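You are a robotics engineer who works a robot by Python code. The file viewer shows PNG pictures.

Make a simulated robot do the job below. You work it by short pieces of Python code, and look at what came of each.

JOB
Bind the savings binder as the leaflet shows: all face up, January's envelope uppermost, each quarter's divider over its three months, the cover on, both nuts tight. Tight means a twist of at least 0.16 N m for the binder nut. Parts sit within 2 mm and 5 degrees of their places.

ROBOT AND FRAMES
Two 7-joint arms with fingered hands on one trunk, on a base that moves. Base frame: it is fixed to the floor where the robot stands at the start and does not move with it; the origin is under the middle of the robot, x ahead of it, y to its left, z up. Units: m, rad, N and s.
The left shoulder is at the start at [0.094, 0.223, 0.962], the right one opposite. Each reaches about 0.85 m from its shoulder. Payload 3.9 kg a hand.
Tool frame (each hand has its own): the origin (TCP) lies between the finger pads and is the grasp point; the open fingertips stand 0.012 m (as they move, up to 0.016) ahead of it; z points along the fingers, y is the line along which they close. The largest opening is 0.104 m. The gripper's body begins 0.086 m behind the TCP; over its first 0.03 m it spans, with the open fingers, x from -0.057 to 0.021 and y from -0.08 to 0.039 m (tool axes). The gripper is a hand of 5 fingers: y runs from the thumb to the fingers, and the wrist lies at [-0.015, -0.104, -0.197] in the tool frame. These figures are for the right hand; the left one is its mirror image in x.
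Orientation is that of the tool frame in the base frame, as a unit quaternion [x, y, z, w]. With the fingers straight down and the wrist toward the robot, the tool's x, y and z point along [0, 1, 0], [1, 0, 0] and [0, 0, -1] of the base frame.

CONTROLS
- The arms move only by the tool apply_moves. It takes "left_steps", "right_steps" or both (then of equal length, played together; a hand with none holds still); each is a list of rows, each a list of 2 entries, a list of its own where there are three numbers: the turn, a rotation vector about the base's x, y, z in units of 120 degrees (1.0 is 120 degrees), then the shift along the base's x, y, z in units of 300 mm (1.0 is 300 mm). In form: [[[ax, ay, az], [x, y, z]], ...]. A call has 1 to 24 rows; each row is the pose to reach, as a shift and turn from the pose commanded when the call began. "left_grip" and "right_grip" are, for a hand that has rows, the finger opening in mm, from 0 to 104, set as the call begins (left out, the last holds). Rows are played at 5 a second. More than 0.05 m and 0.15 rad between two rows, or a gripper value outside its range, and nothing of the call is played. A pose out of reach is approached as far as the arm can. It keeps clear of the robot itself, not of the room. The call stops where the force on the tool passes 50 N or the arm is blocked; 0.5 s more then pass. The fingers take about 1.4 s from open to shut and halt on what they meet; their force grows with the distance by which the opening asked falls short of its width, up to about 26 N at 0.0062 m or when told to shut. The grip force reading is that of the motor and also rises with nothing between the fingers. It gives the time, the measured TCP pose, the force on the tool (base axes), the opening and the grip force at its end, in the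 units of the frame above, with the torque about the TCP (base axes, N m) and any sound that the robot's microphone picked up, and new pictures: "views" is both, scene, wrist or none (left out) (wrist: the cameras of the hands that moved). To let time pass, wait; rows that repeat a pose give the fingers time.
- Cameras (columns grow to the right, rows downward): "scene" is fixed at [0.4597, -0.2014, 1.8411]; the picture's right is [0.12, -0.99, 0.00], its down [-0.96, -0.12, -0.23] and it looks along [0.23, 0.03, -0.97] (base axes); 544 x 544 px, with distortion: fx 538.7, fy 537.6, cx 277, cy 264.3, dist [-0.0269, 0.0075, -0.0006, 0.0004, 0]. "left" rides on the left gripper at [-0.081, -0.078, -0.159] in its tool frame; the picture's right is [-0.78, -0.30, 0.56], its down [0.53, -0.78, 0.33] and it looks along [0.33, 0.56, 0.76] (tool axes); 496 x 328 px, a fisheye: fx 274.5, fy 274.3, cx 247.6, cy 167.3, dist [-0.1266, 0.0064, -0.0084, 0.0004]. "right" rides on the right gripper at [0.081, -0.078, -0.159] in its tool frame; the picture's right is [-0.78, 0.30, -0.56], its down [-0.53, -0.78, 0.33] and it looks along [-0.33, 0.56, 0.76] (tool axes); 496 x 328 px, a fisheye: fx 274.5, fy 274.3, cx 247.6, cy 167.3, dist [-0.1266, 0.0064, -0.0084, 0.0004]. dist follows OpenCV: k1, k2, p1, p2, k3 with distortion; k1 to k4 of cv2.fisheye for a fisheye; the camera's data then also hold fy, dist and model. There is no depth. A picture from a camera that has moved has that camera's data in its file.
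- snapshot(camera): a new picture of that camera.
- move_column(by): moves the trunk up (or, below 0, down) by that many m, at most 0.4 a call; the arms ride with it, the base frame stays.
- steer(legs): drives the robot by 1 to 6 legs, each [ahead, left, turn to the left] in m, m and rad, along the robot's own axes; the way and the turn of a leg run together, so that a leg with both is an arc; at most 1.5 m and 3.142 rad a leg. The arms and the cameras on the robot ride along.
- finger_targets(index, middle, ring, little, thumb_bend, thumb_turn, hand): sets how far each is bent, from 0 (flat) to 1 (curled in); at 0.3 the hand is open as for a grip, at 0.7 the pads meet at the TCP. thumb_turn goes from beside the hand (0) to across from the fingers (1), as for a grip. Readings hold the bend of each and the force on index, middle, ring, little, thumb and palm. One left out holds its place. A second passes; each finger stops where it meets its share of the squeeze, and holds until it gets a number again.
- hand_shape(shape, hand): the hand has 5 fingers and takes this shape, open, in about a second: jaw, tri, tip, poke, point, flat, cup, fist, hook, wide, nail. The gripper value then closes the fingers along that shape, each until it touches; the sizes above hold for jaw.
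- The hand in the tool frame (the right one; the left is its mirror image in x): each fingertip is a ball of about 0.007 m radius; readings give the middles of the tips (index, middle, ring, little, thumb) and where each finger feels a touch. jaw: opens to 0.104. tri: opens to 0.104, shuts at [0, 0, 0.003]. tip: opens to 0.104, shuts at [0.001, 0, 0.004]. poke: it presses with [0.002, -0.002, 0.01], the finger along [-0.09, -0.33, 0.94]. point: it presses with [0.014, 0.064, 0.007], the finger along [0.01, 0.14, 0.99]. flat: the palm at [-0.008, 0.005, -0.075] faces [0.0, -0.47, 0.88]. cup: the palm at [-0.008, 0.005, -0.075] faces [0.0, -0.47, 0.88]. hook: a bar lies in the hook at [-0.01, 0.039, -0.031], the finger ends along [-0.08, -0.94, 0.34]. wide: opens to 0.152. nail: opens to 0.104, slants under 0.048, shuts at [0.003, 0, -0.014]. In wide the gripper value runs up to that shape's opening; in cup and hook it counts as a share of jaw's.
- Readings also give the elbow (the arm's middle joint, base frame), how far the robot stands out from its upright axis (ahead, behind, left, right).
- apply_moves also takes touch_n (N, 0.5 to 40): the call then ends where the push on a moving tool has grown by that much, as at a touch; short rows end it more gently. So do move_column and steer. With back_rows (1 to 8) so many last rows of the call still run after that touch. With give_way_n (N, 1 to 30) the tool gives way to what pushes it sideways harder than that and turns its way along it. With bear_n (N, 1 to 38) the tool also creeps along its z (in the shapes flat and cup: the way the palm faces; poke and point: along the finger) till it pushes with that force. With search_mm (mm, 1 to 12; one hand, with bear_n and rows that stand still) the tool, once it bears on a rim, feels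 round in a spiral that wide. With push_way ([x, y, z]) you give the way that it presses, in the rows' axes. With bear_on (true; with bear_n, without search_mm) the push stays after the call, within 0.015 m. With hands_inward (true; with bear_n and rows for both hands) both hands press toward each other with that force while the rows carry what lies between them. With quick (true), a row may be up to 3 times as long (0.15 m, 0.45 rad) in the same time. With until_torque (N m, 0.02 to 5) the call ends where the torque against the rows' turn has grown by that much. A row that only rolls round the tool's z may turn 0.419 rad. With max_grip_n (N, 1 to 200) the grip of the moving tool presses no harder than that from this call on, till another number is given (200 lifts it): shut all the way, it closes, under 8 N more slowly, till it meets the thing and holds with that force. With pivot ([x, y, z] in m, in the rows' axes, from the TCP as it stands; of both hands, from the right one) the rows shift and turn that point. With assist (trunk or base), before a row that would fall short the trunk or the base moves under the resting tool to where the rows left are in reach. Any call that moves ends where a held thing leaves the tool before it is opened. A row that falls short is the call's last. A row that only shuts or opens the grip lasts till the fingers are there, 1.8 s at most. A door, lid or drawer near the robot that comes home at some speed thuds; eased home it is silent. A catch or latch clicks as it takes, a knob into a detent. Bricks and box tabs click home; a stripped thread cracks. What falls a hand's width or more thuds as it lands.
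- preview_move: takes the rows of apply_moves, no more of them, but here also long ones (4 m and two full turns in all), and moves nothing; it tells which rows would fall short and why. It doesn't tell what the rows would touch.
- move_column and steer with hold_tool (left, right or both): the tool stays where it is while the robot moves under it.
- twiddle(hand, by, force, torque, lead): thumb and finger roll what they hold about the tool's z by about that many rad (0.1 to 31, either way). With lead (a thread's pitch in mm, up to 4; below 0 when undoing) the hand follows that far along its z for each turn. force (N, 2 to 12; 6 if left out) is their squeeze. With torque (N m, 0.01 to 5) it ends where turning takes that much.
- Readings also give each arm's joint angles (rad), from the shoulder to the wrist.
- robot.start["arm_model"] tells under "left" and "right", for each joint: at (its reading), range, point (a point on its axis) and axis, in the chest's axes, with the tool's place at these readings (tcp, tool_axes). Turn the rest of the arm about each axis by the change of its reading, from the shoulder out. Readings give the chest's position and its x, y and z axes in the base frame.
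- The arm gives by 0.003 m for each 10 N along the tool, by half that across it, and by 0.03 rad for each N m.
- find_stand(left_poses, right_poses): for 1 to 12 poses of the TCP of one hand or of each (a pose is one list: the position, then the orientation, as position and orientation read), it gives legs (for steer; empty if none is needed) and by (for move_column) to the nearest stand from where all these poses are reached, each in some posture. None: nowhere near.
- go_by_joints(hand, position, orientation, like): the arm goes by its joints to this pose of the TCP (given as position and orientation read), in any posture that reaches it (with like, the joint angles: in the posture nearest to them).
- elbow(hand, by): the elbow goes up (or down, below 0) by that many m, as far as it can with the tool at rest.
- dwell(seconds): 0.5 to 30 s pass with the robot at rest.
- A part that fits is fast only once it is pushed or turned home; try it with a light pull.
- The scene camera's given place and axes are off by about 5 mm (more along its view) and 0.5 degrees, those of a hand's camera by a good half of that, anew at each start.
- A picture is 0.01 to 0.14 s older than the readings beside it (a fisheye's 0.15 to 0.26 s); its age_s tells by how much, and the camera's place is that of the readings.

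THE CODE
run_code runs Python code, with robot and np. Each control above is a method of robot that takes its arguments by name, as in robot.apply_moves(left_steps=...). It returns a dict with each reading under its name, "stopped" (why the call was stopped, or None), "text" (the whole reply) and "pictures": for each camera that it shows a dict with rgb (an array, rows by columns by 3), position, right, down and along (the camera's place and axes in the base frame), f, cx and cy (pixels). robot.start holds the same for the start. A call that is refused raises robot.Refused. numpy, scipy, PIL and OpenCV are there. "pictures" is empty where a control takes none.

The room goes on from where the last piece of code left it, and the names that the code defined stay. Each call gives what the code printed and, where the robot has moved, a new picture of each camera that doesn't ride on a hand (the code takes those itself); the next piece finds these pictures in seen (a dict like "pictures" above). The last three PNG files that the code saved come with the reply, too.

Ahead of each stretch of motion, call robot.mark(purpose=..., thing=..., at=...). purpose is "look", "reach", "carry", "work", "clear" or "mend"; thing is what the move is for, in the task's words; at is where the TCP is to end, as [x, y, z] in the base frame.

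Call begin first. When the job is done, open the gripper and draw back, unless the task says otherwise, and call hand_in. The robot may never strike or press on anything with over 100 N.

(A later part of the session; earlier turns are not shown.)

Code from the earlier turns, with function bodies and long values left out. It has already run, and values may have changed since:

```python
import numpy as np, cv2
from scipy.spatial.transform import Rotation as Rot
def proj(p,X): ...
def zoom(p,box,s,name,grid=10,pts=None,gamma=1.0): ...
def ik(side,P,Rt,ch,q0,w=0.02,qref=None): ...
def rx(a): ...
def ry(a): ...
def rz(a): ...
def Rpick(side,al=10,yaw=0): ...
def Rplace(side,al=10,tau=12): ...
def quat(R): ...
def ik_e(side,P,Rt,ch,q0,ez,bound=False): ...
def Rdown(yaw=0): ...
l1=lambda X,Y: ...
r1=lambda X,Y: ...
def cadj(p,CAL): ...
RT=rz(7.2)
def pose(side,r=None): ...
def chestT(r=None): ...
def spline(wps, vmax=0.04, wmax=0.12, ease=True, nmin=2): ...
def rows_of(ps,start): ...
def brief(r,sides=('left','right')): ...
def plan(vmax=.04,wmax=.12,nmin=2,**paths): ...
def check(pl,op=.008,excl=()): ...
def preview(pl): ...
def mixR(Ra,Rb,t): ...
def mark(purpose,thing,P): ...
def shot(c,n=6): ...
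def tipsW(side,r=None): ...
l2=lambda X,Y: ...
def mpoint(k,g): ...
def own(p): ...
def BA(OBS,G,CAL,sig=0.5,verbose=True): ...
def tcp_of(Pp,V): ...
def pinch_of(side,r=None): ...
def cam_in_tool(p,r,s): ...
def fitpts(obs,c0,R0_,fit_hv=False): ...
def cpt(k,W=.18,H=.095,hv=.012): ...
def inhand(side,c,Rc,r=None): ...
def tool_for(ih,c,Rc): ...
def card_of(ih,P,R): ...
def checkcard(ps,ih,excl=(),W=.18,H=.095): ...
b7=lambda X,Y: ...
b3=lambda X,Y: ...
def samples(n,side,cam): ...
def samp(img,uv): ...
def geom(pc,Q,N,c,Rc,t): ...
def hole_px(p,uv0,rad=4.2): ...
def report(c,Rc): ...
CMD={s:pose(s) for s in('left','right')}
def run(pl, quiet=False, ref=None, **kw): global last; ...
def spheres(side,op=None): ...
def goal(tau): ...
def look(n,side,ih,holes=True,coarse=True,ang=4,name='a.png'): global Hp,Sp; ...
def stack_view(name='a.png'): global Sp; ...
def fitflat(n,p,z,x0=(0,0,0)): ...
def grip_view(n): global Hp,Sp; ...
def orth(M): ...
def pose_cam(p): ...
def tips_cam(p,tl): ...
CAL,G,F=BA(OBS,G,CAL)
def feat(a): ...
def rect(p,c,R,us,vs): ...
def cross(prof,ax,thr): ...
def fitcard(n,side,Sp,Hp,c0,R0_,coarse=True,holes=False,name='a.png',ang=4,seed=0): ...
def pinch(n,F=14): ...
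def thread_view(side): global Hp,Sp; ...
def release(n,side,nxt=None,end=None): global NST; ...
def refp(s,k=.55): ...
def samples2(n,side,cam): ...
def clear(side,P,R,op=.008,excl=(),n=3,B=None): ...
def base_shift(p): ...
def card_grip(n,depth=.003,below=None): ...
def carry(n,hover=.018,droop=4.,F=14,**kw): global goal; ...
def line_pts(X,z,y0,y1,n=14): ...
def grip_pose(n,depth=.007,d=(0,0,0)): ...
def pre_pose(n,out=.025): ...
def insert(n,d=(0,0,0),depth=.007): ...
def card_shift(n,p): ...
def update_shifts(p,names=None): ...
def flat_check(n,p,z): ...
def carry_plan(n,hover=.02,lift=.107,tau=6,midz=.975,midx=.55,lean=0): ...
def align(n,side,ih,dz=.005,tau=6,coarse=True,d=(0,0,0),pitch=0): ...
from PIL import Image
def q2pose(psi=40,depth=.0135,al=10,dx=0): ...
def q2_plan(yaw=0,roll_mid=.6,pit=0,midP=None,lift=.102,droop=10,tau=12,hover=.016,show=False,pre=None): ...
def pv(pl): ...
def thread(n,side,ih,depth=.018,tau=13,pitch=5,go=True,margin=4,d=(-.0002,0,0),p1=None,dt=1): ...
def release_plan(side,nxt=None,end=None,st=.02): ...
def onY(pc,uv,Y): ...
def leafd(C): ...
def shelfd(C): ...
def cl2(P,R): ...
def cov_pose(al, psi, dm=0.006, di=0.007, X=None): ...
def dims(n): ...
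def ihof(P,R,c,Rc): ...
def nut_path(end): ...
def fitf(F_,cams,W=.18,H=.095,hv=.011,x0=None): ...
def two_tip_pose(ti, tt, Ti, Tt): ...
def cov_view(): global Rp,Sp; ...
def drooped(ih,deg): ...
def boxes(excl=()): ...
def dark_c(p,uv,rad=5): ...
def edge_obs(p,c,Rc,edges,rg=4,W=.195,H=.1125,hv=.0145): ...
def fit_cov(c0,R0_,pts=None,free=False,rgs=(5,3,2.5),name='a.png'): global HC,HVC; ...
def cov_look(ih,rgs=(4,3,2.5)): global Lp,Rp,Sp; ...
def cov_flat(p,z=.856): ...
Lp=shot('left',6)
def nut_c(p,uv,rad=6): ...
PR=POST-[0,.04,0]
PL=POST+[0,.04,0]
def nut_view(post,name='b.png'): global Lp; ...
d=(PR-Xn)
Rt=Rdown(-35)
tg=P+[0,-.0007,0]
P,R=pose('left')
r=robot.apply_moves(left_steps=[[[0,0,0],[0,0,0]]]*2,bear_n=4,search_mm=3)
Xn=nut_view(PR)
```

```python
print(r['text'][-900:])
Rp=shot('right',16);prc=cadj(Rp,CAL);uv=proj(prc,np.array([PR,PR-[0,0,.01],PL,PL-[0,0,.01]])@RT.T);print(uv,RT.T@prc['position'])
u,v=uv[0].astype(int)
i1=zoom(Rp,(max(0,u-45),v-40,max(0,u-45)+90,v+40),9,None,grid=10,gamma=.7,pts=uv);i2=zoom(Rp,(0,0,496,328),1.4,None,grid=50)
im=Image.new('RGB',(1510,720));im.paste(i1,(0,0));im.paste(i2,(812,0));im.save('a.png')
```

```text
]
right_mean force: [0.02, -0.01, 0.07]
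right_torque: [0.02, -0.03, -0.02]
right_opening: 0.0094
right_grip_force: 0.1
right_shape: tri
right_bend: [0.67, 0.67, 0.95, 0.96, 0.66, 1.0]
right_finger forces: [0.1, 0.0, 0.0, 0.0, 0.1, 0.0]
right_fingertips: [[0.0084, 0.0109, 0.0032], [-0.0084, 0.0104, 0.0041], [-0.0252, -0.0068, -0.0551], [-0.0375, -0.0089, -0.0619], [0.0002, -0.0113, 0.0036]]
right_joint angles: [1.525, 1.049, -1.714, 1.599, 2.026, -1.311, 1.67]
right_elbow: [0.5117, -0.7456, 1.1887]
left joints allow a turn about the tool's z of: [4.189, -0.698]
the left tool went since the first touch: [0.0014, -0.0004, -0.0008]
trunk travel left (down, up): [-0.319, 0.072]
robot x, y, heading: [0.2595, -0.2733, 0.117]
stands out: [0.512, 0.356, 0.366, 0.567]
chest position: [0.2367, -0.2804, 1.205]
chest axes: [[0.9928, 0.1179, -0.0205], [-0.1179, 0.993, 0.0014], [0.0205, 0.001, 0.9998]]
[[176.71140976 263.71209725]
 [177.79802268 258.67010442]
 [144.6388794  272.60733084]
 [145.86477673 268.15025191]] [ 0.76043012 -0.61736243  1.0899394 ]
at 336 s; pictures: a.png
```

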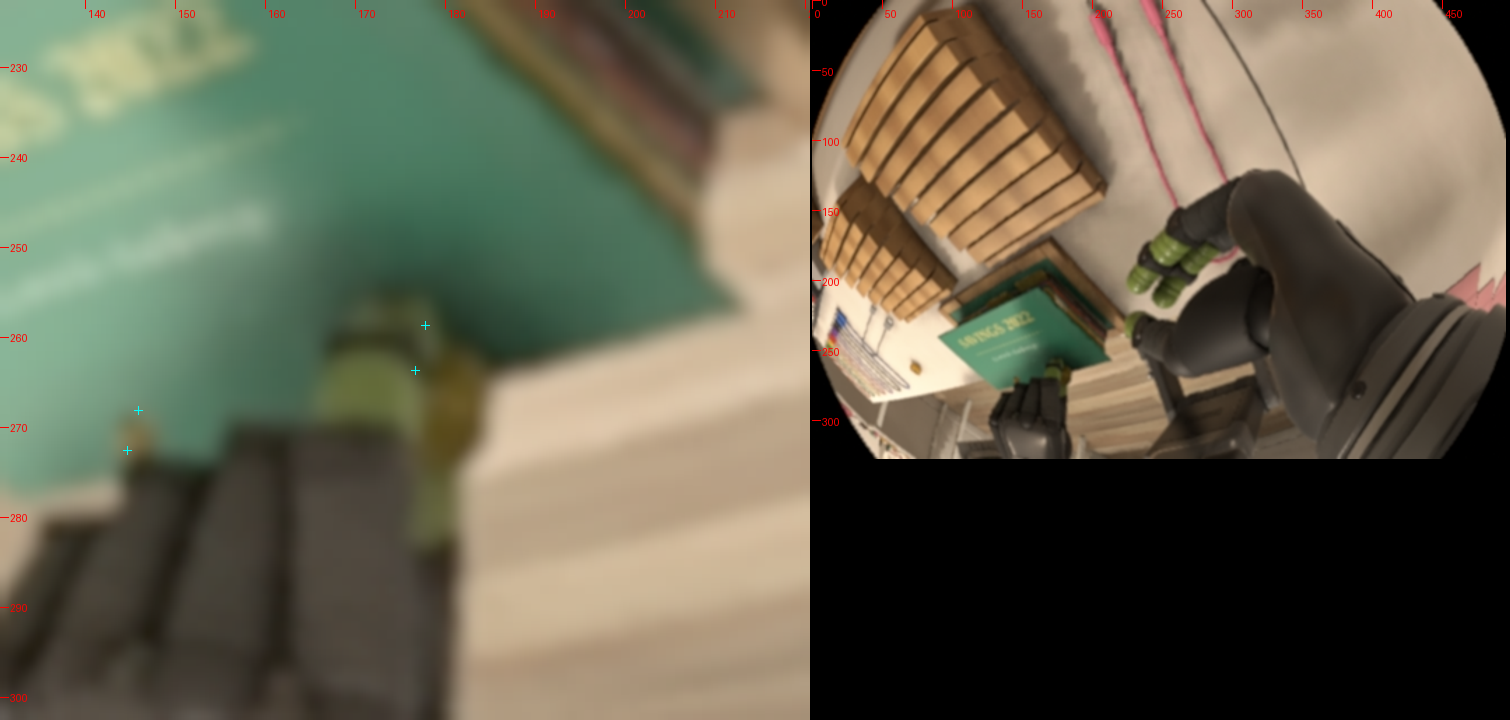

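```python
P,R=pose('left');ax=P+R@np.array([.0005,.0015,0])+np.array([-.0006,.0004,0])
rows=[]
for a in np.arange(1,9)*8.:
    D=rz(-a);rows.append((ax+D@(P+np.array([-.0006,.0004,0])-ax),D@R))
t=pv({'left':rows});print(t)
if 'every' in t:
    r=robot.apply_moves(left_steps=rows_of(rows,(P,R)),bear_n=3);last=r;CMD['left']=pose('left');brief(r,('left',))
    print([l for l in r['text'].split('\n') if not l.startswith(('left_','right_','chest','stands'))]);print((pose('left')[0]-P)*1000,r['left_touch']);Xn=nut_view(PR)
```

```text
8 rows: every row is in reach
t 338.3 stopped: None []
  left P [ 0.5372 -0.3473  0.8722] F [-1.8 -1.2  1.9] M [-0.05  0.01  0.04] open 0.0237 grip 8.7 ff [9.2, 0.1, 0.0, 0.0, 7.8, 0.1] q [ 0.78  0.4  -1.09  1.95  1.18 -1.3  -0.46] elb [0.463 0.025 0.991]
['time_s: 338.3', "left joints allow a turn about the tool's z of: [2.967, -1.92]", 'trunk travel left (down, up): [-0.319, 0.072]', 'robot x, y, heading: [0.2595, -0.2734, 0.117]']
[1.51429382 0.81664817 0.2       ] [[-0.0006, 0.0136, 0.0036], None, None, None, [0.0, -0.0107, 0.0014]]
hole px [248.85 216.37] moved [ 0.47 -2.39] nut top - post tip mm [ 1.6 -1.1  5.4] cam-read [-0.7 -0.3 -1.5]
at 338 s; pictures: scene, b.png
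```

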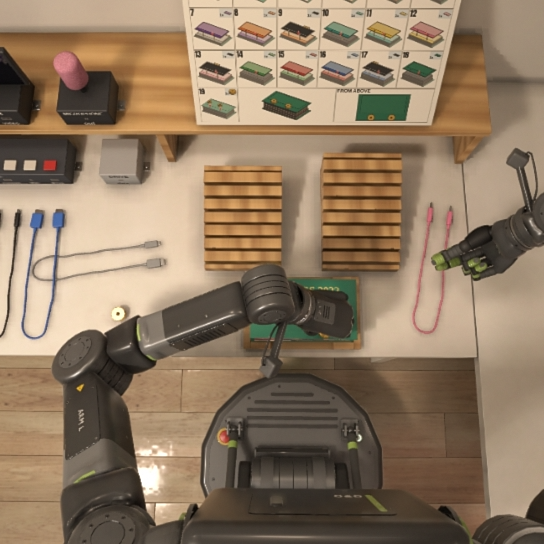

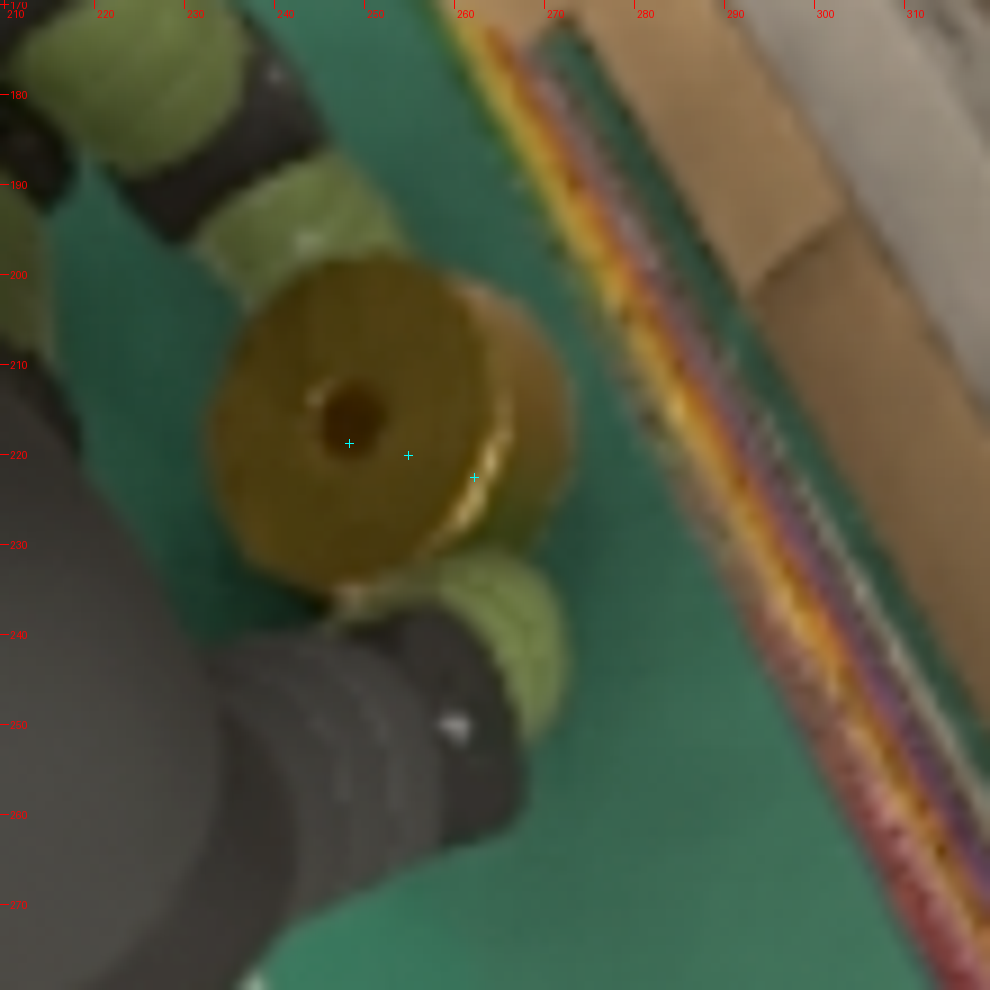

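```python
print(last['left_fingertips'][0],last['left_fingertips'][4])
P,R=pose('left')
r=run({'left':[(P+[-.001,-.0012,.0003],R)]});print(r['left_fingertips'][0],r['left_fingertips'][4])
def tw(by,**kw):
    global last
    P=pose('left')[0];r=robot.twiddle(hand='left',by=by,**kw);last=r;CMD['left']=pose('left');brief(r,('left',))
    print([l for l in r['text'].split('\n') if not l.startswith(('left_','right_','chest','stands','trunk','robot x','time'))]);print('moved mm',((pose('left')[0]-P)*1000).round(1),r['left_fingertips'][0],r['left_fingertips'][4]);return r
def nut_z(post,name='b.png'):
    global Lp
    Lp=shot('left',8);plc=cadj(Lp,CAL);uv=nut_c(Lp,(249,218),7);uv=nut_c(Lp,uv)
    zs=np.arange(.855,.89,.0001);pr=proj(plc,np.c_[np.tile(post[:2],(len(zs),1)),zs]@RT.T);i=np.argmin(np.linalg.norm(pr-uv,axis=1));print('hole px',uv.round(2),'nut top z',zs[i].round(4),'miss px',(uv-pr[i]).round(1),'cam z',pose_cam(Lp)[0][2].round(4))
    zoom(Lp,(205,165,315,275),9,name,grid=10,gamma=.7,pts=[uv]);return zs[i]
nut_z(PR,'a.png')
r=tw(6.28,lead=1.0,torque=.2);nut_z(PR)
```

```text
[-0.0001, 0.0194, 0.0037] [-0.0011, -0.0159, 0.0018]
t 339.2 stopped: None []
  left P [ 0.5368 -0.3475  0.8721] F [ 0.1 -0.1  2.2] M [-0.06  0.03  0.  ] open 0.0238 grip 9.1 ff [8.5, 0.0, 0.1, 0.0, 8.5, 0.0] q [ 0.78  0.4  -1.09  1.94  1.18 -1.31 -0.47] elb [0.462 0.025 0.987]
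   vs target mm [ 0.6  1.  -0.4] vs tracked [ 0.6  1.  -0.4] [ 0.13  0.1  -0.34]
[-0.0006, 0.0184, 0.0041] [-0.0011, -0.0159, 0.0018]
hole px [248.73 217.19] nut top z 0.8746 miss px [-0.1  0.3] cam z 0.871
t 363.6 stopped: None []
  left P [ 0.5367 -0.3477  0.8717] F [ 0.2 -0.6 -0.1] M [-0.04  0.01  0.01] open 0.0326 grip 0.0 ff [0.3, 0.0, 0.0, 0.0, 0.1, 0.1] q [ 0.78  0.4  -1.09  1.94  1.18 -1.31 -0.47] elb [0.462 0.025 0.987]
['fingers rolled: 6.248', 'strokes: 12']
moved mm [-0.1 -0.2 -0.4] [-0.0004, 0.0231, 0.004] [-0.0013, -0.0211, 0.0019]
hole px [248.49 217.2 ] nut top z 0.8744 miss px [-0.  -0.1] cam z 0.8706
at 364 s; pictures: scene, a.png, b.png
```

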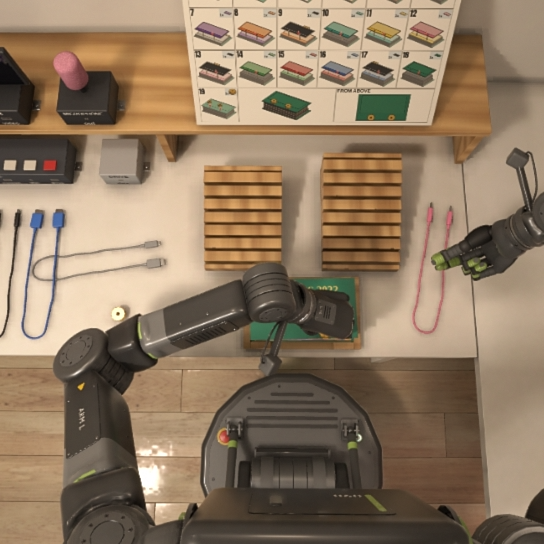

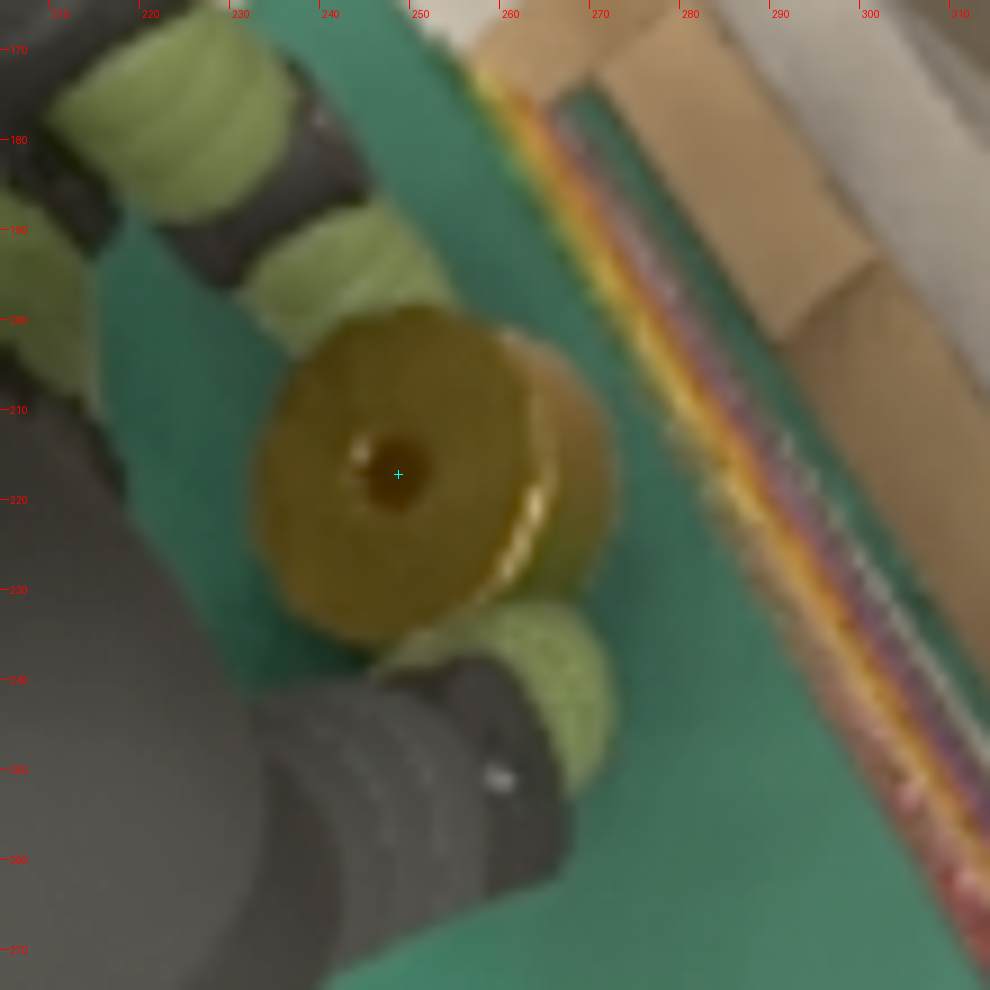

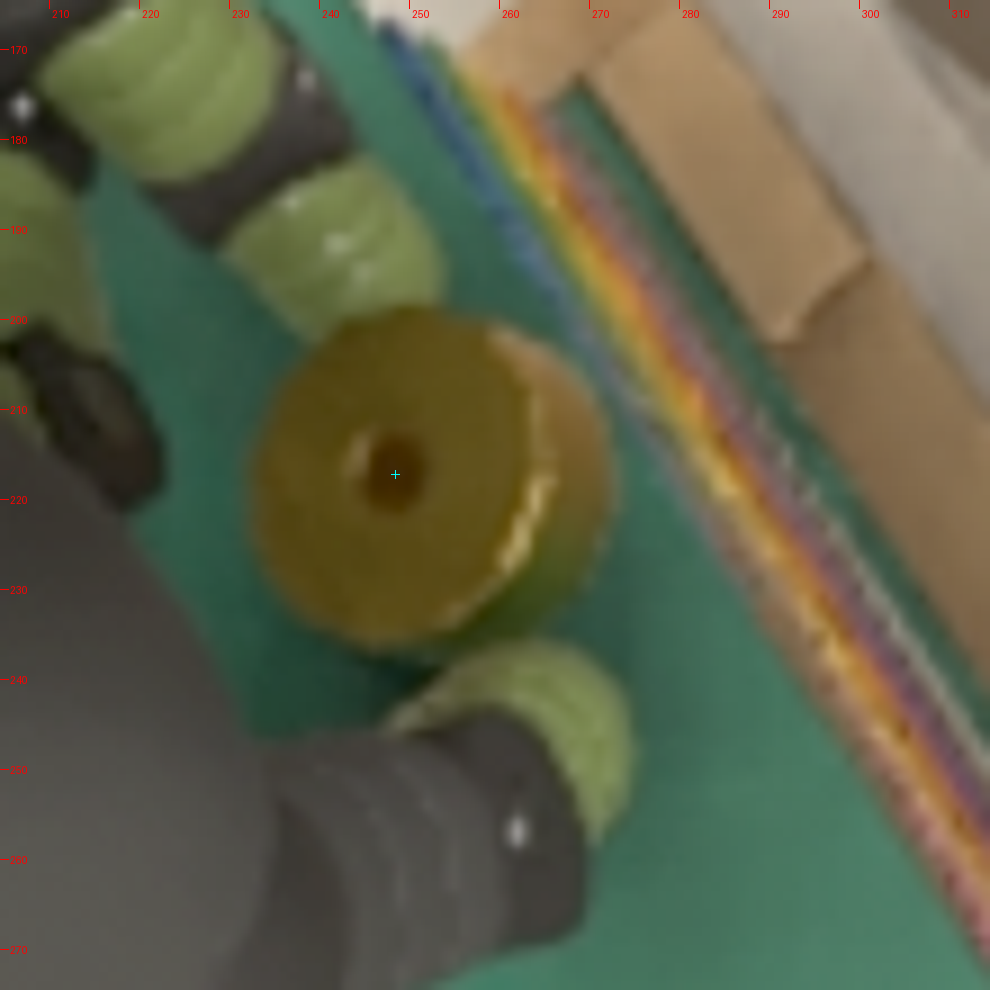

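```python
print(last['left_touch']);LpA=Lp
r=tw(12.5,lead=1.0,torque=.2);print(r['left_touch']);nut_z(PR)
```

```text
Traceback (most recent call last):
  File "code186", line 1, in <module>
    print(last['left_touch']);LpA=Lp
          ~~~~^^^^^^^^^^^^^^
KeyError: 'left_touch'
at 364 s; pictures: none, as the robot has not moved
```

```python
LpA=Lp
r=tw(12.5,lead=1.0,torque=.2);print(r.get('left_touch'));nut_z(PR)
```

```text
t 403.8 stopped: None []
  left P [ 0.536  -0.3475  0.8691] F [ 0.5  0.  -0.3] M [ 0.01 -0.01 -0.02] open 0.0303 grip 0.0 ff [0.1, 0.0, 0.0, 0.0, 0.0, 0.1] q [ 0.78  0.4  -1.09  1.94  1.18 -1.3  -0.47] elb [0.467 0.025 0.986]
['fingers rolled: 12.479', 'strokes: 19']
moved mm [-0.7  0.2 -2.6] [-0.0013, 0.0231, 0.0037] [0.0004, -0.0215, 0.0038]
None
hole px [249.31 217.41] nut top z 0.8707 miss px [0. 0.] cam z 0.8688
at 404 s; pictures: scene, b.png
```

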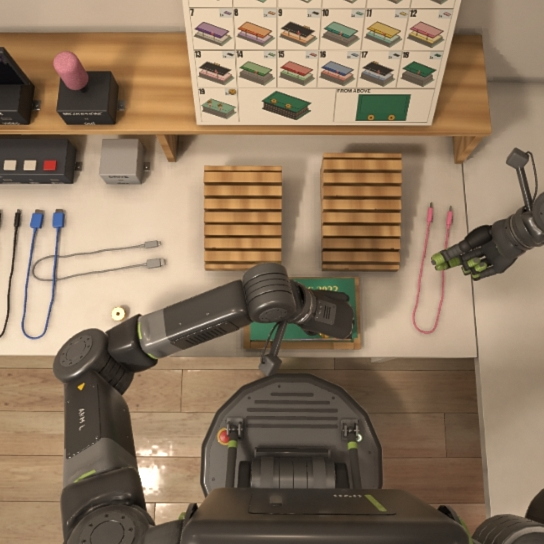

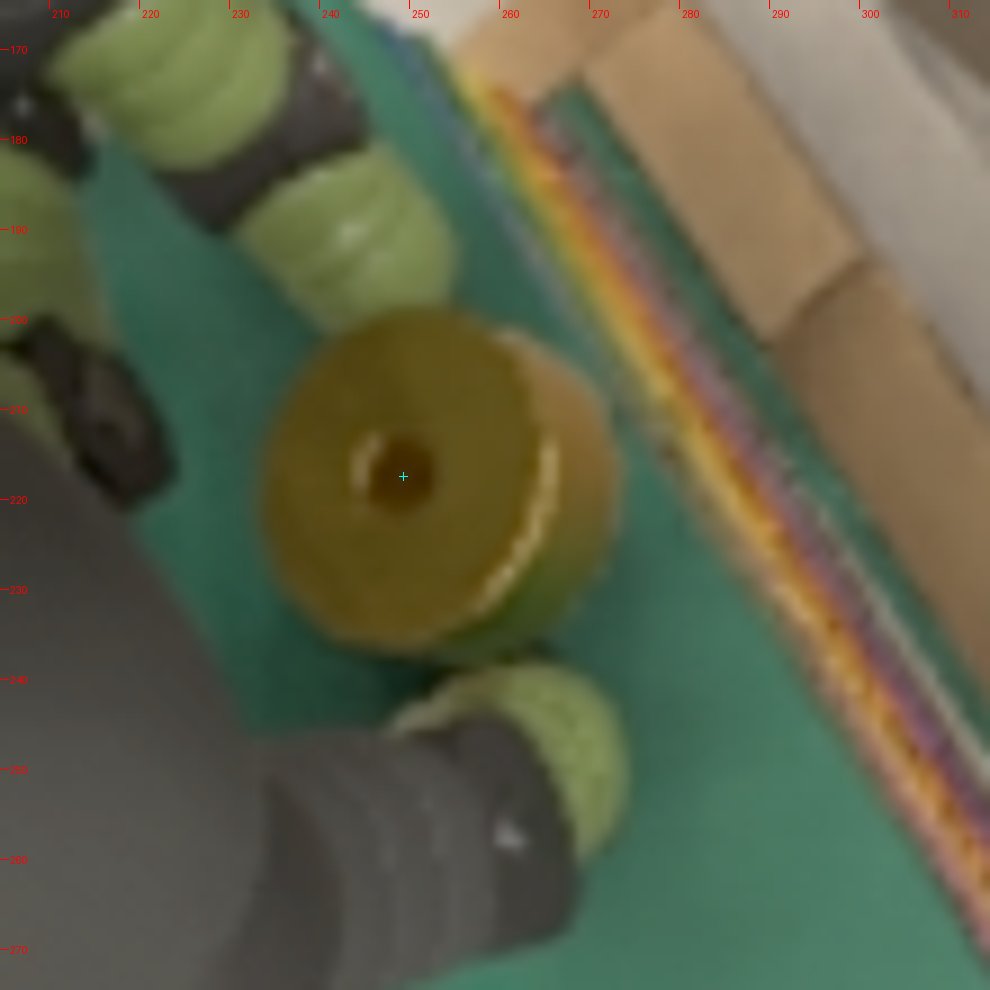

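```python
r=tw(18,lead=1.1,torque=.2);print(r.get('left_touch'));nut_z(PR)
```

```text
t 454.3 stopped: the twist at the wrist rose to the torque asked for []
  left P [ 0.522  -0.3692  0.8692] F [-0.3 -0.9  1.8] M [-0.11 -0.01 -0.01] open 0.0328 grip 0.1 ff [2.4, 0.1, 0.0, 0.0, 0.1, 0.1] q [ 0.84  0.41 -1.3   2.12  0.75 -1.23  0.33] elb [0.471 0.028 0.998]
['fingers rolled: 7.627', 'strokes: 10', 'stopped: the twist at the wrist rose to the torque asked for']
moved mm [-13.9 -21.7   0.1] [0.0005, 0.0236, 0.0039] [0.0003, -0.025, 0.0029]
[[-0.0029, 0.0246, 0.0121], None, None, None, None]
hole px [242.64 215.73] nut top z 0.865 miss px [  5.7 -34.3] cam z 0.8685
at 454 s; pictures: scene, b.png
```

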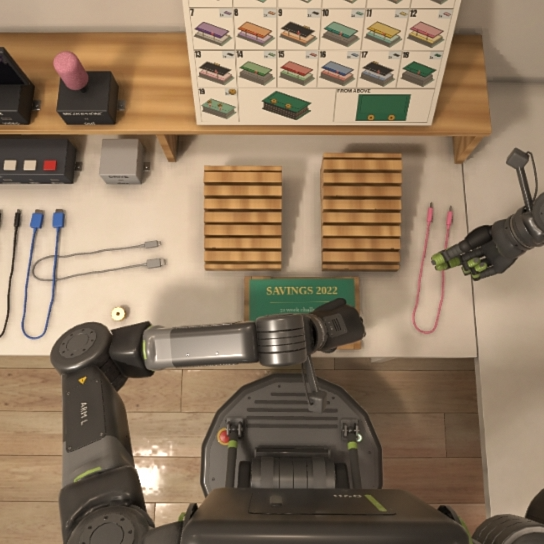

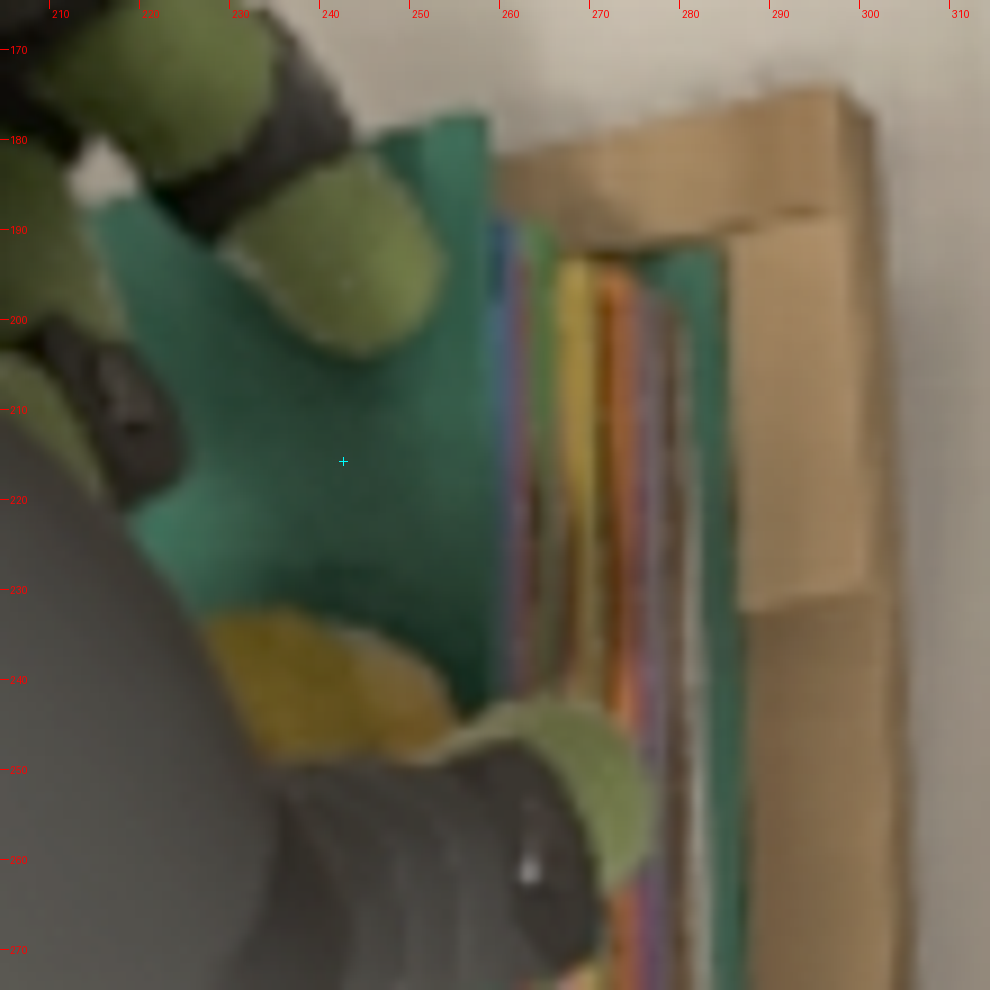

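```python
P,R=pose('left');print(P,np.degrees(Rot.from_matrix(R@Rdown(0).T).as_rotvec()).round(1),(tipsW('left')@RT).round(4)[[0,4]]);print(last['text'][:200],last['text'][-700:])
Lp=shot('left',10);Rp=shot('right',10);Sp=shot('scene',6)
i1=zoom(Lp,(170,100,340,328),4,None,gamma=.7,grid=20,pts=proj(cadj(Lp,CAL),np.array([np.r_[PR[:2],.8685],np.r_[PR[:2],.8565]])@RT.T));i2=zoom(Rp,(120,220,220,300),8,None,gamma=.7)
im=Image.new('RGB',(1490,912));im.paste(i1,(0,0));im.paste(i2,(685,0));im.save('a.png');zoom(Sp,(225,262,375,357),8,'b.png')
```

```text
[ 0.52203834 -0.36924032  0.8692    ] [ -0.6   0.8 -69.1] [[ 0.5309 -0.3911  0.8652]
 [ 0.5133 -0.3458  0.8664]]
time_s: 454.3
left_position: [0.5642, -0.3009, 0.8692]
left_orientation: [0.97, 0.243, -0.008, -0.001]
left_force: [-0.2, -0.9, 1.8]
left_mean force: [-0.1, -0.6, 1.54]
left_torque: [-0.11, -0.02, -0. 5, 0.96, 0.66, 1.0]
right_finger forces: [0.1, 0.1, 0.0, 0.0, 0.1, 0.1]
right_fingertips: [[0.0084, 0.0109, 0.0032], [-0.0084, 0.0104, 0.0041], [-0.0252, -0.0068, -0.0551], [-0.0375, -0.0089, -0.0619], [0.0002, -0.0113, 0.0036]]
right_joint angles: [1.525, 1.051, -1.714, 1.599, 2.026, -1.311, 1.67]
right_elbow: [0.5152, -0.7459, 1.1884]
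trunk travel left (down, up): [-0.319, 0.073]
robot x, y, heading: [0.2595, -0.2734, 0.117]
stands out: [0.513, 0.356, 0.401, 0.567]
chest position: [0.2397, -0.2795, 1.2038]
chest axes: [[0.9928, 0.1178, -0.0215], [-0.1178, 0.993, 0.0014], [0.0215, 0.0011, 0.9998]]
fingers rolled: 7.627
strokes: 10
stopped: the twist at the wrist rose to the torque asked for
at 454 s; pictures: a.png, b.png
```

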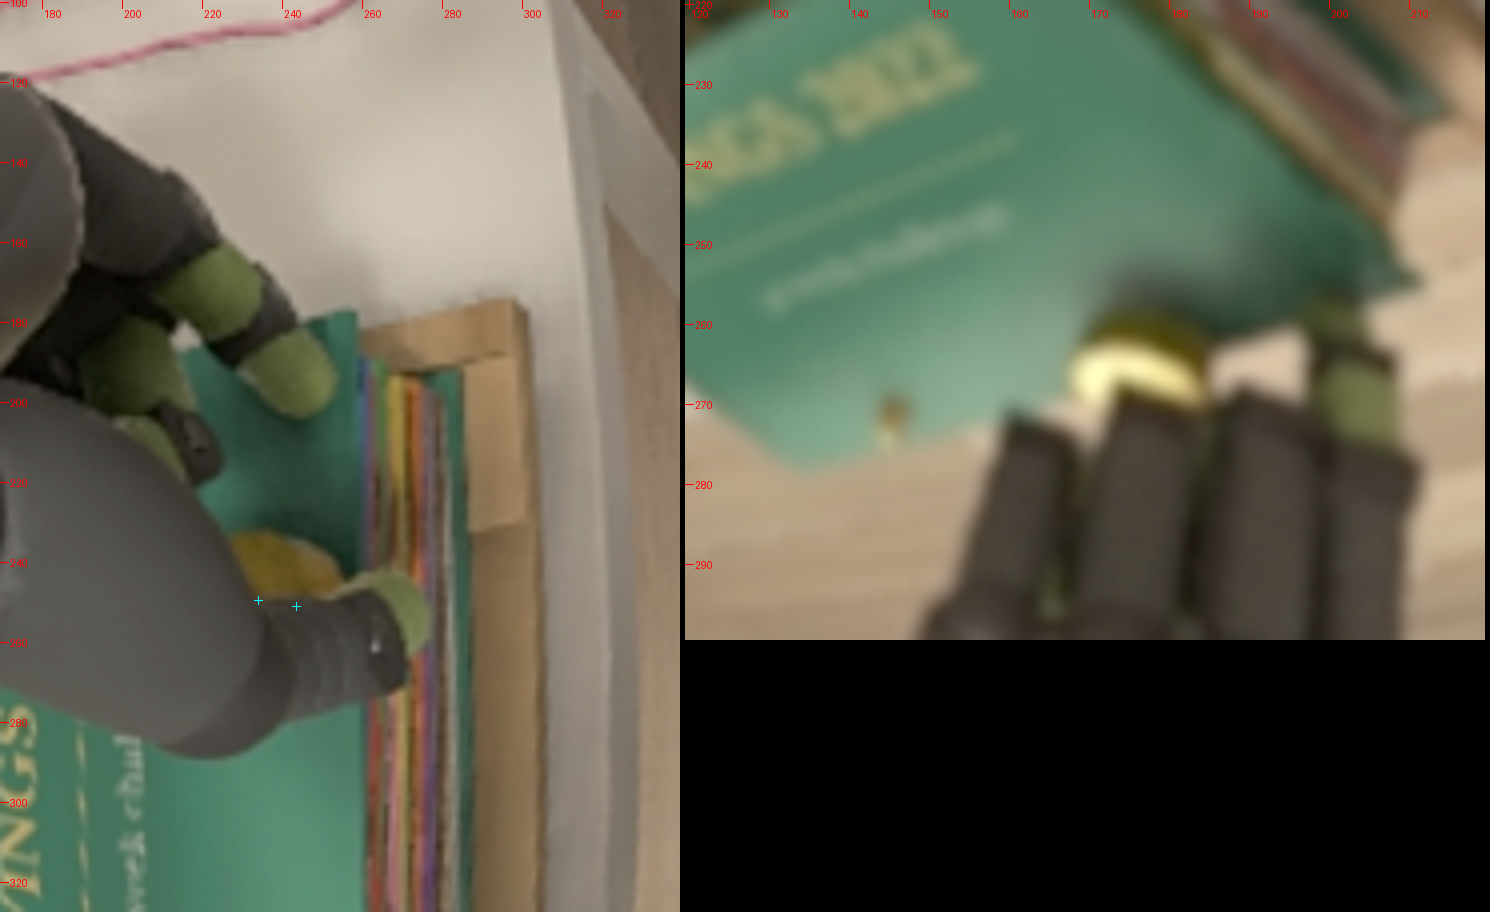

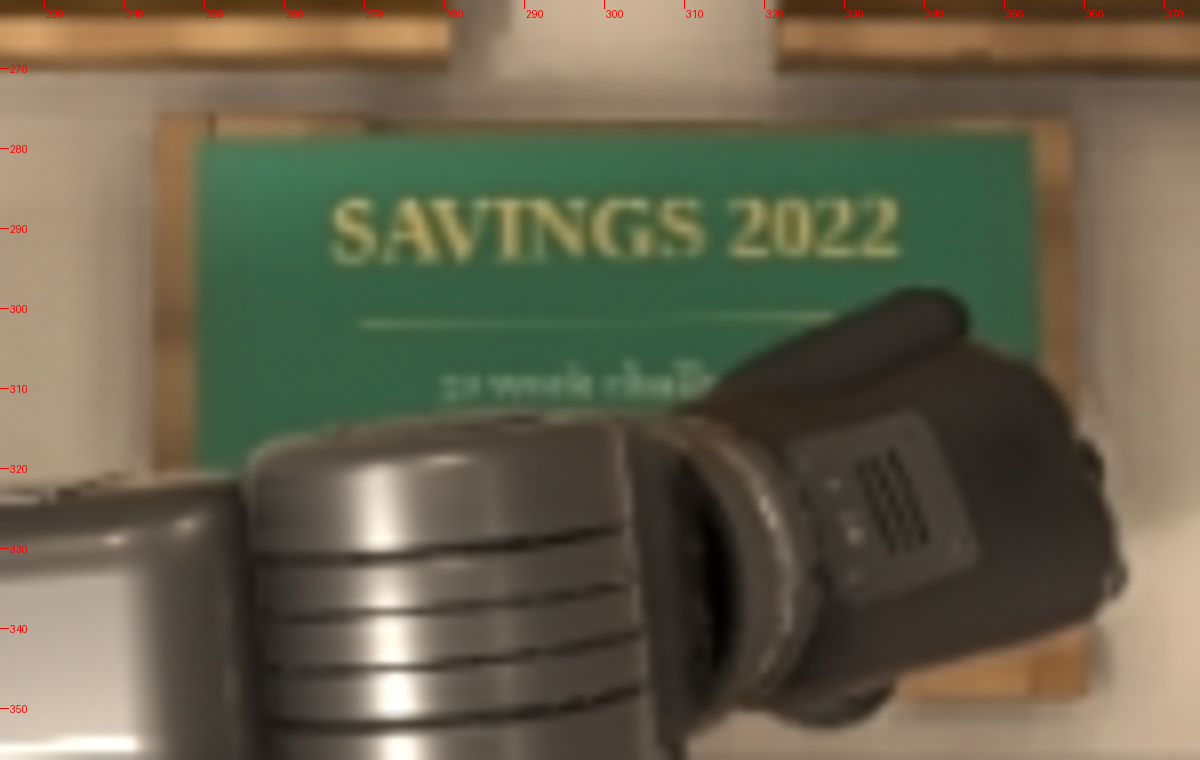

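```python
NR=np.array([.5358,-.3487,0]);P,R=pose('left');Rt=Rdown(-60)
tg=NR-Rt@np.array([0,.0013,0])
mark('mend','binder nut',tg+[0,0,.87])
r=run({'left':[(P+[-.0005,0,.006],R),(P+[.001,.002,.015],R),(.4*P+.6*(tg+[0,0,P[2]])+[0,0,.019],mixR(R,Rt,.6)),(tg+[0,0,.888],Rt)]})
r=robot.hand_shape(shape='tri',hand='left');last=r
r=run({'left':[(tg+[0,0,z],Rt) for z in (.887,.885,.882,.879,.876,.8735,.8715)]},left_grip=38,ref=refp('left',.5));print(r['left_fingertips'])
nut_z(PR);print((tipsW('left')@RT).round(4)[[0,1,4]])
```

```text
t 455.5 stopped: None []
  left P [ 0.5338 -0.3461  0.8873] F [ 0.2 -0.5  0. ] M [-0.    0.04  0.  ] open 0.0329 grip 0.0 ff [0.0, 0.1, 0.0, 0.0, 0.0, 0.0] q [ 0.83  0.45 -1.25  2.19  0.68 -1.31  0.48] elb [0.467 0.04  0.999]
   vs target mm [-1.3  1.4 -0.7] vs tracked [-1.3  1.4 -0.7] [ 0.  0. -0.]
t 458.5 stopped: None []
  left P [ 0.5358 -0.3477  0.8712] F [ 0.  -0.7  0.8] M [-0.04  0.02  0.02] open 0.0355 grip 0.0 ff [0.0, 0.1, 0.0, 0.0, 0.0, 0.0] q [ 0.81  0.46 -1.26  2.16  0.65 -1.28  0.46] elb [0.462 0.043 0.993]
   vs target mm [ 0.7 -0.1 -0.3] vs tracked [-0.3  0.5 -1.8] [ 0.25 -0.07 -0.23]
[[-0.0082, 0.0254, 0.0046], [0.0089, 0.0243, 0.0039], [0.0248, -0.0077, -0.0548], [0.0357, -0.0077, -0.062], [0.0002, -0.025, 0.003]]
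hole px [250.89 220.4 ] nut top z 0.8712 miss px [-0.5  1.5] cam z 0.8716
[[ 0.5414 -0.3738  0.8666]
 [ 0.5557 -0.3643  0.8673]
 [ 0.5236 -0.3259  0.8682]]
at 459 s; pictures: scene, b.png
```

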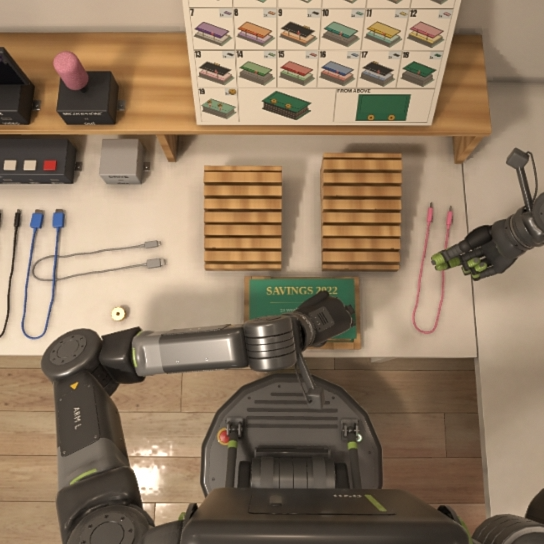

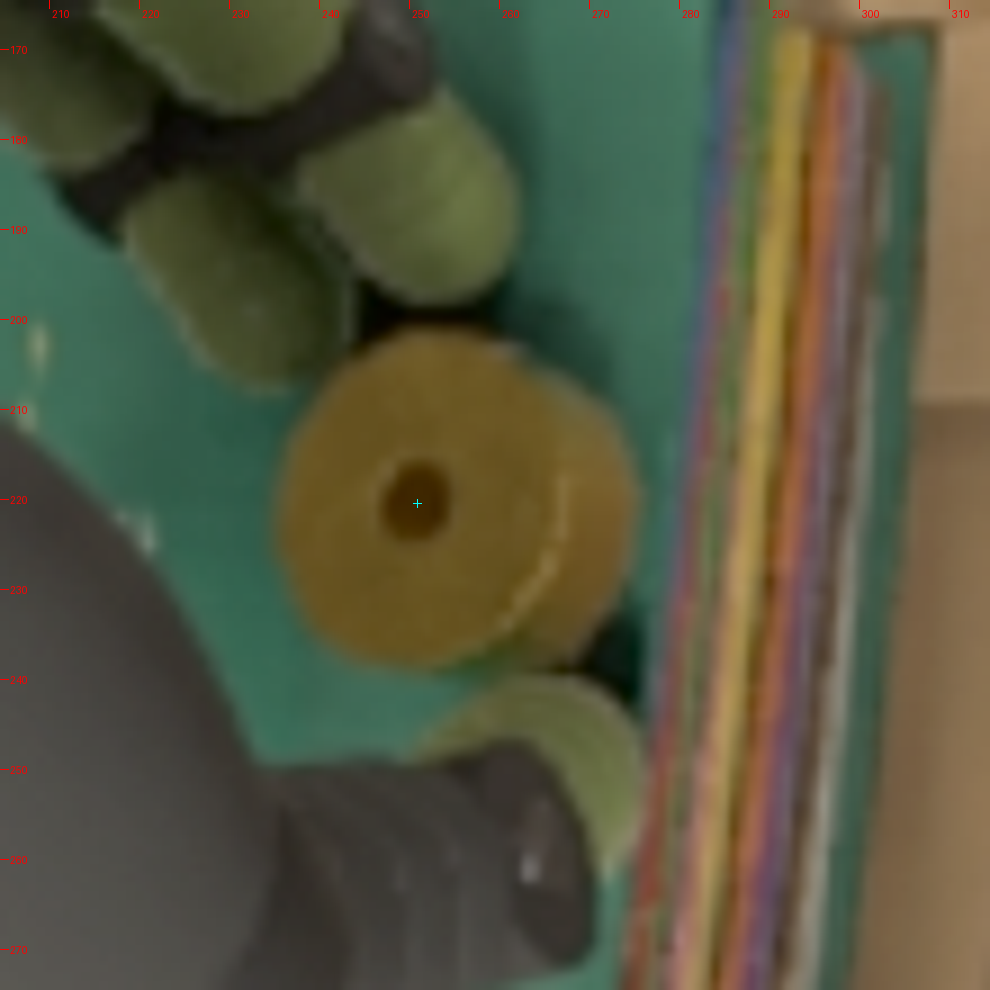

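```python
P,R=pose('left');d=np.array([-.0004,.0007,-.0018])
r=run({'left':[(P+d*.6,R),(P+d,R)]})
P,R=pose('left')
r=run({'left':[(P,R)]*4},left_grip=0,max_grip_n=20);print(r['left_fingertips'],r.get('left_touch'));nut_z(PR)
```

```text
t 459.3 stopped: None []
  left P [ 0.5353 -0.3473  0.8693] F [-0.1 -0.2 -0.6] M [-0.01  0.01  0.02] open 0.0385 grip 0.1 ff [0.1, 0.1, 0.0, 0.1, 0.0, 0.0] q [ 0.8   0.46 -1.26  2.17  0.64 -1.27  0.46] elb [0.46  0.042 0.996]
   vs target mm [-0.2 -0.3 -0.1] vs tracked [-0.4  0.2 -1.9] [ 0.38 -0.16 -0.23]
t 461.2 stopped: None []
  left P [ 0.535  -0.3478  0.8691] F [-0.6 -1.3 -0.4] M [-0.   -0.01  0.05] open 0.0201 grip 16.7 ff [7.6, 7.2, 0.0, 0.1, 12.9, 0.0] q [ 0.8   0.46 -1.27  2.17  0.64 -1.27  0.46] elb [0.46  0.042 0.996]
   vs target mm [-0.3 -0.5 -0.2] vs tracked [-0.7 -0.3 -2. ] [ 0.16 -0.2  -0.01]
[[-0.0078, 0.0161, 0.0041], [0.009, 0.0161, 0.0029], [0.0246, -0.0071, -0.0629], [0.0357, -0.0064, -0.0691], [-0.0017, -0.0171, 0.0032]] [[-0.0077, 0.0121, 0.0046], [0.0061, 0.0122, 0.0034], None, None, [0.0005, -0.0124, 0.0037]]
hole px [249.1  218.58] nut top z 0.8707 miss px [-0.5  1.6] cam z 0.87
at 461 s; pictures: scene, b.png
```

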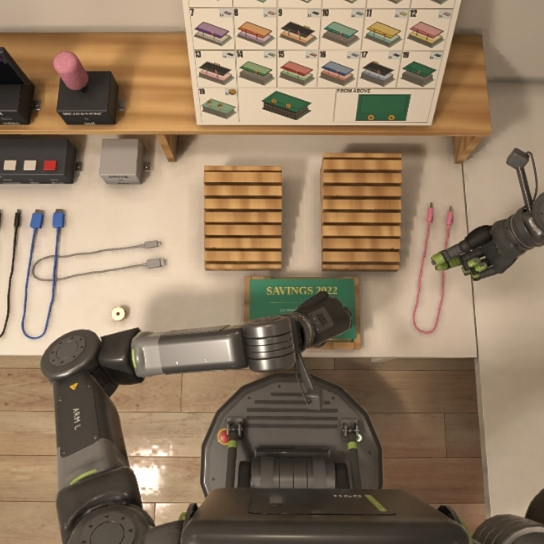

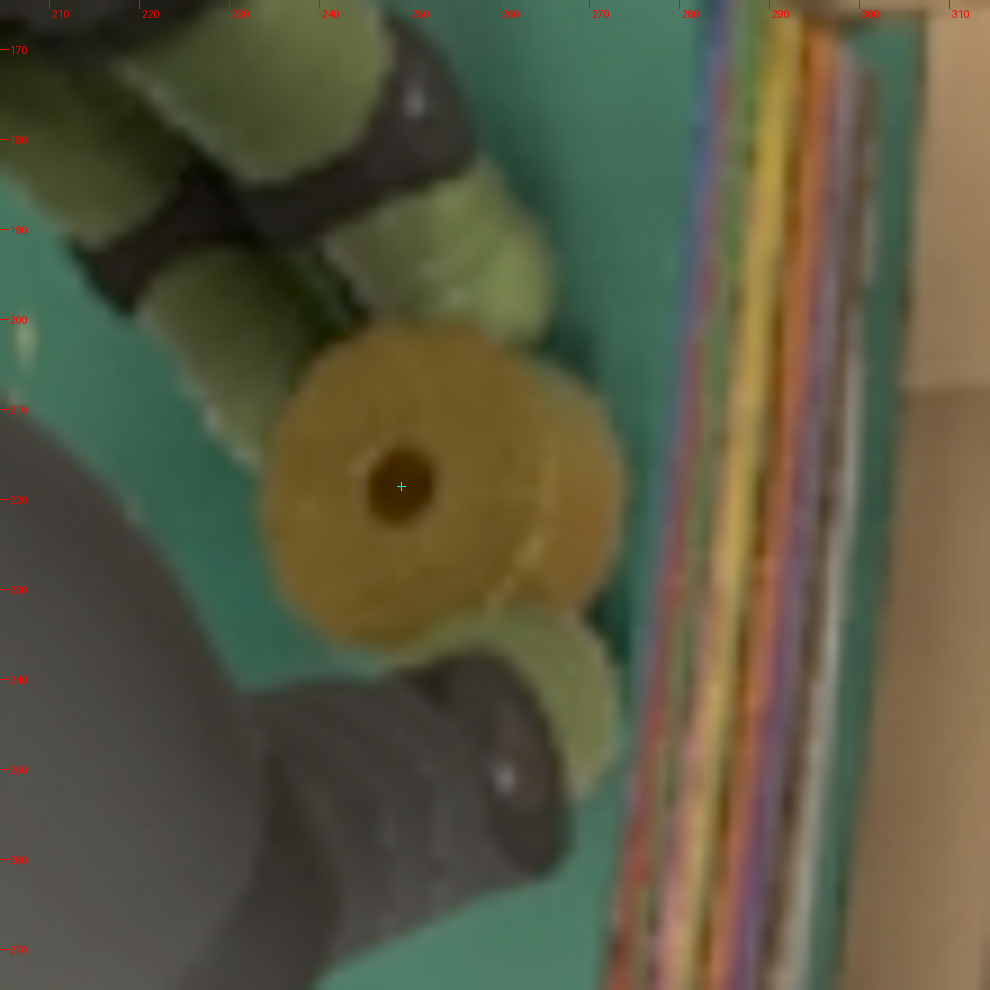

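```python
def turn(total=45,step=2.5,tq=.24,**kw):
    global last
    P,R=pose('left');ax=P+R@np.array([0,.0005,0]);rows=[]
    for a in np.arange(step,total+.01,step):
        D=rz(-a);rows.append((ax+D@(P-ax),D@R))
    t=pv({'left':rows})
    if 'every' not in t: print(t);return
    r=robot.apply_moves(left_steps=rows_of(rows,(P,R)),until_torque=tq,**kw);last=r;CMD['left']=pose('left');brief(r,('left',))
    print('turned deg',np.degrees(Rot.from_matrix(pose('left')[1]@R.T).as_rotvec()).round(1),'moved',((pose('left')[0]-P)*1000).round(1),r['left_fingertips'][:2],r['left_fingertips'][4],r.get('left_touch'),[l for l in r['text'].split('\n') if not l.startswith(('left_','right_','chest','stands','trunk','robot x','time'))]);return r
mark('work','binder nut',pose('left')[0])
r=turn();nut_z(PR)
```

```text
t 465.0 stopped: stopped in row 12 (left hand): the torque grew by the amount asked; the commanded pose is now the measured one []
  left P [ 0.5385 -0.3465  0.8695] F [ 2.6 -1.3 -0.2] M [ 0.01 -0.02  0.27] open 0.018 grip 20.1 ff [13.7, 6.1, 0.0, 0.1, 16.5, 0.0] q [ 0.92  0.5  -1.3   2.03  1.08 -1.1  -0.11] elb [0.477 0.056 1.024]
turned deg [ -0.1  -0.  -26.3] moved [3.5 1.3 0.4] [[-0.0083, 0.0176, 0.0037], [0.0104, 0.0134, 0.0019]] [0.0002, -0.0149, 0.0027] [[-0.0073, 0.0149, 0.0041], [0.006, 0.0106, 0.0024], None, None, [-0.0005, -0.0107, 0.0022]] ["left joints allow a turn about the tool's z of: [3.142, -1.571]", 'stopped in row 12 (left hand): the torque grew by the amount asked; the commanded pose is now the measured one']
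hole px [253.04 215.8 ] nut top z 0.8683 miss px [ 0.3 -1.1] cam z 0.8696
at 465 s; pictures: scene, b.png
```

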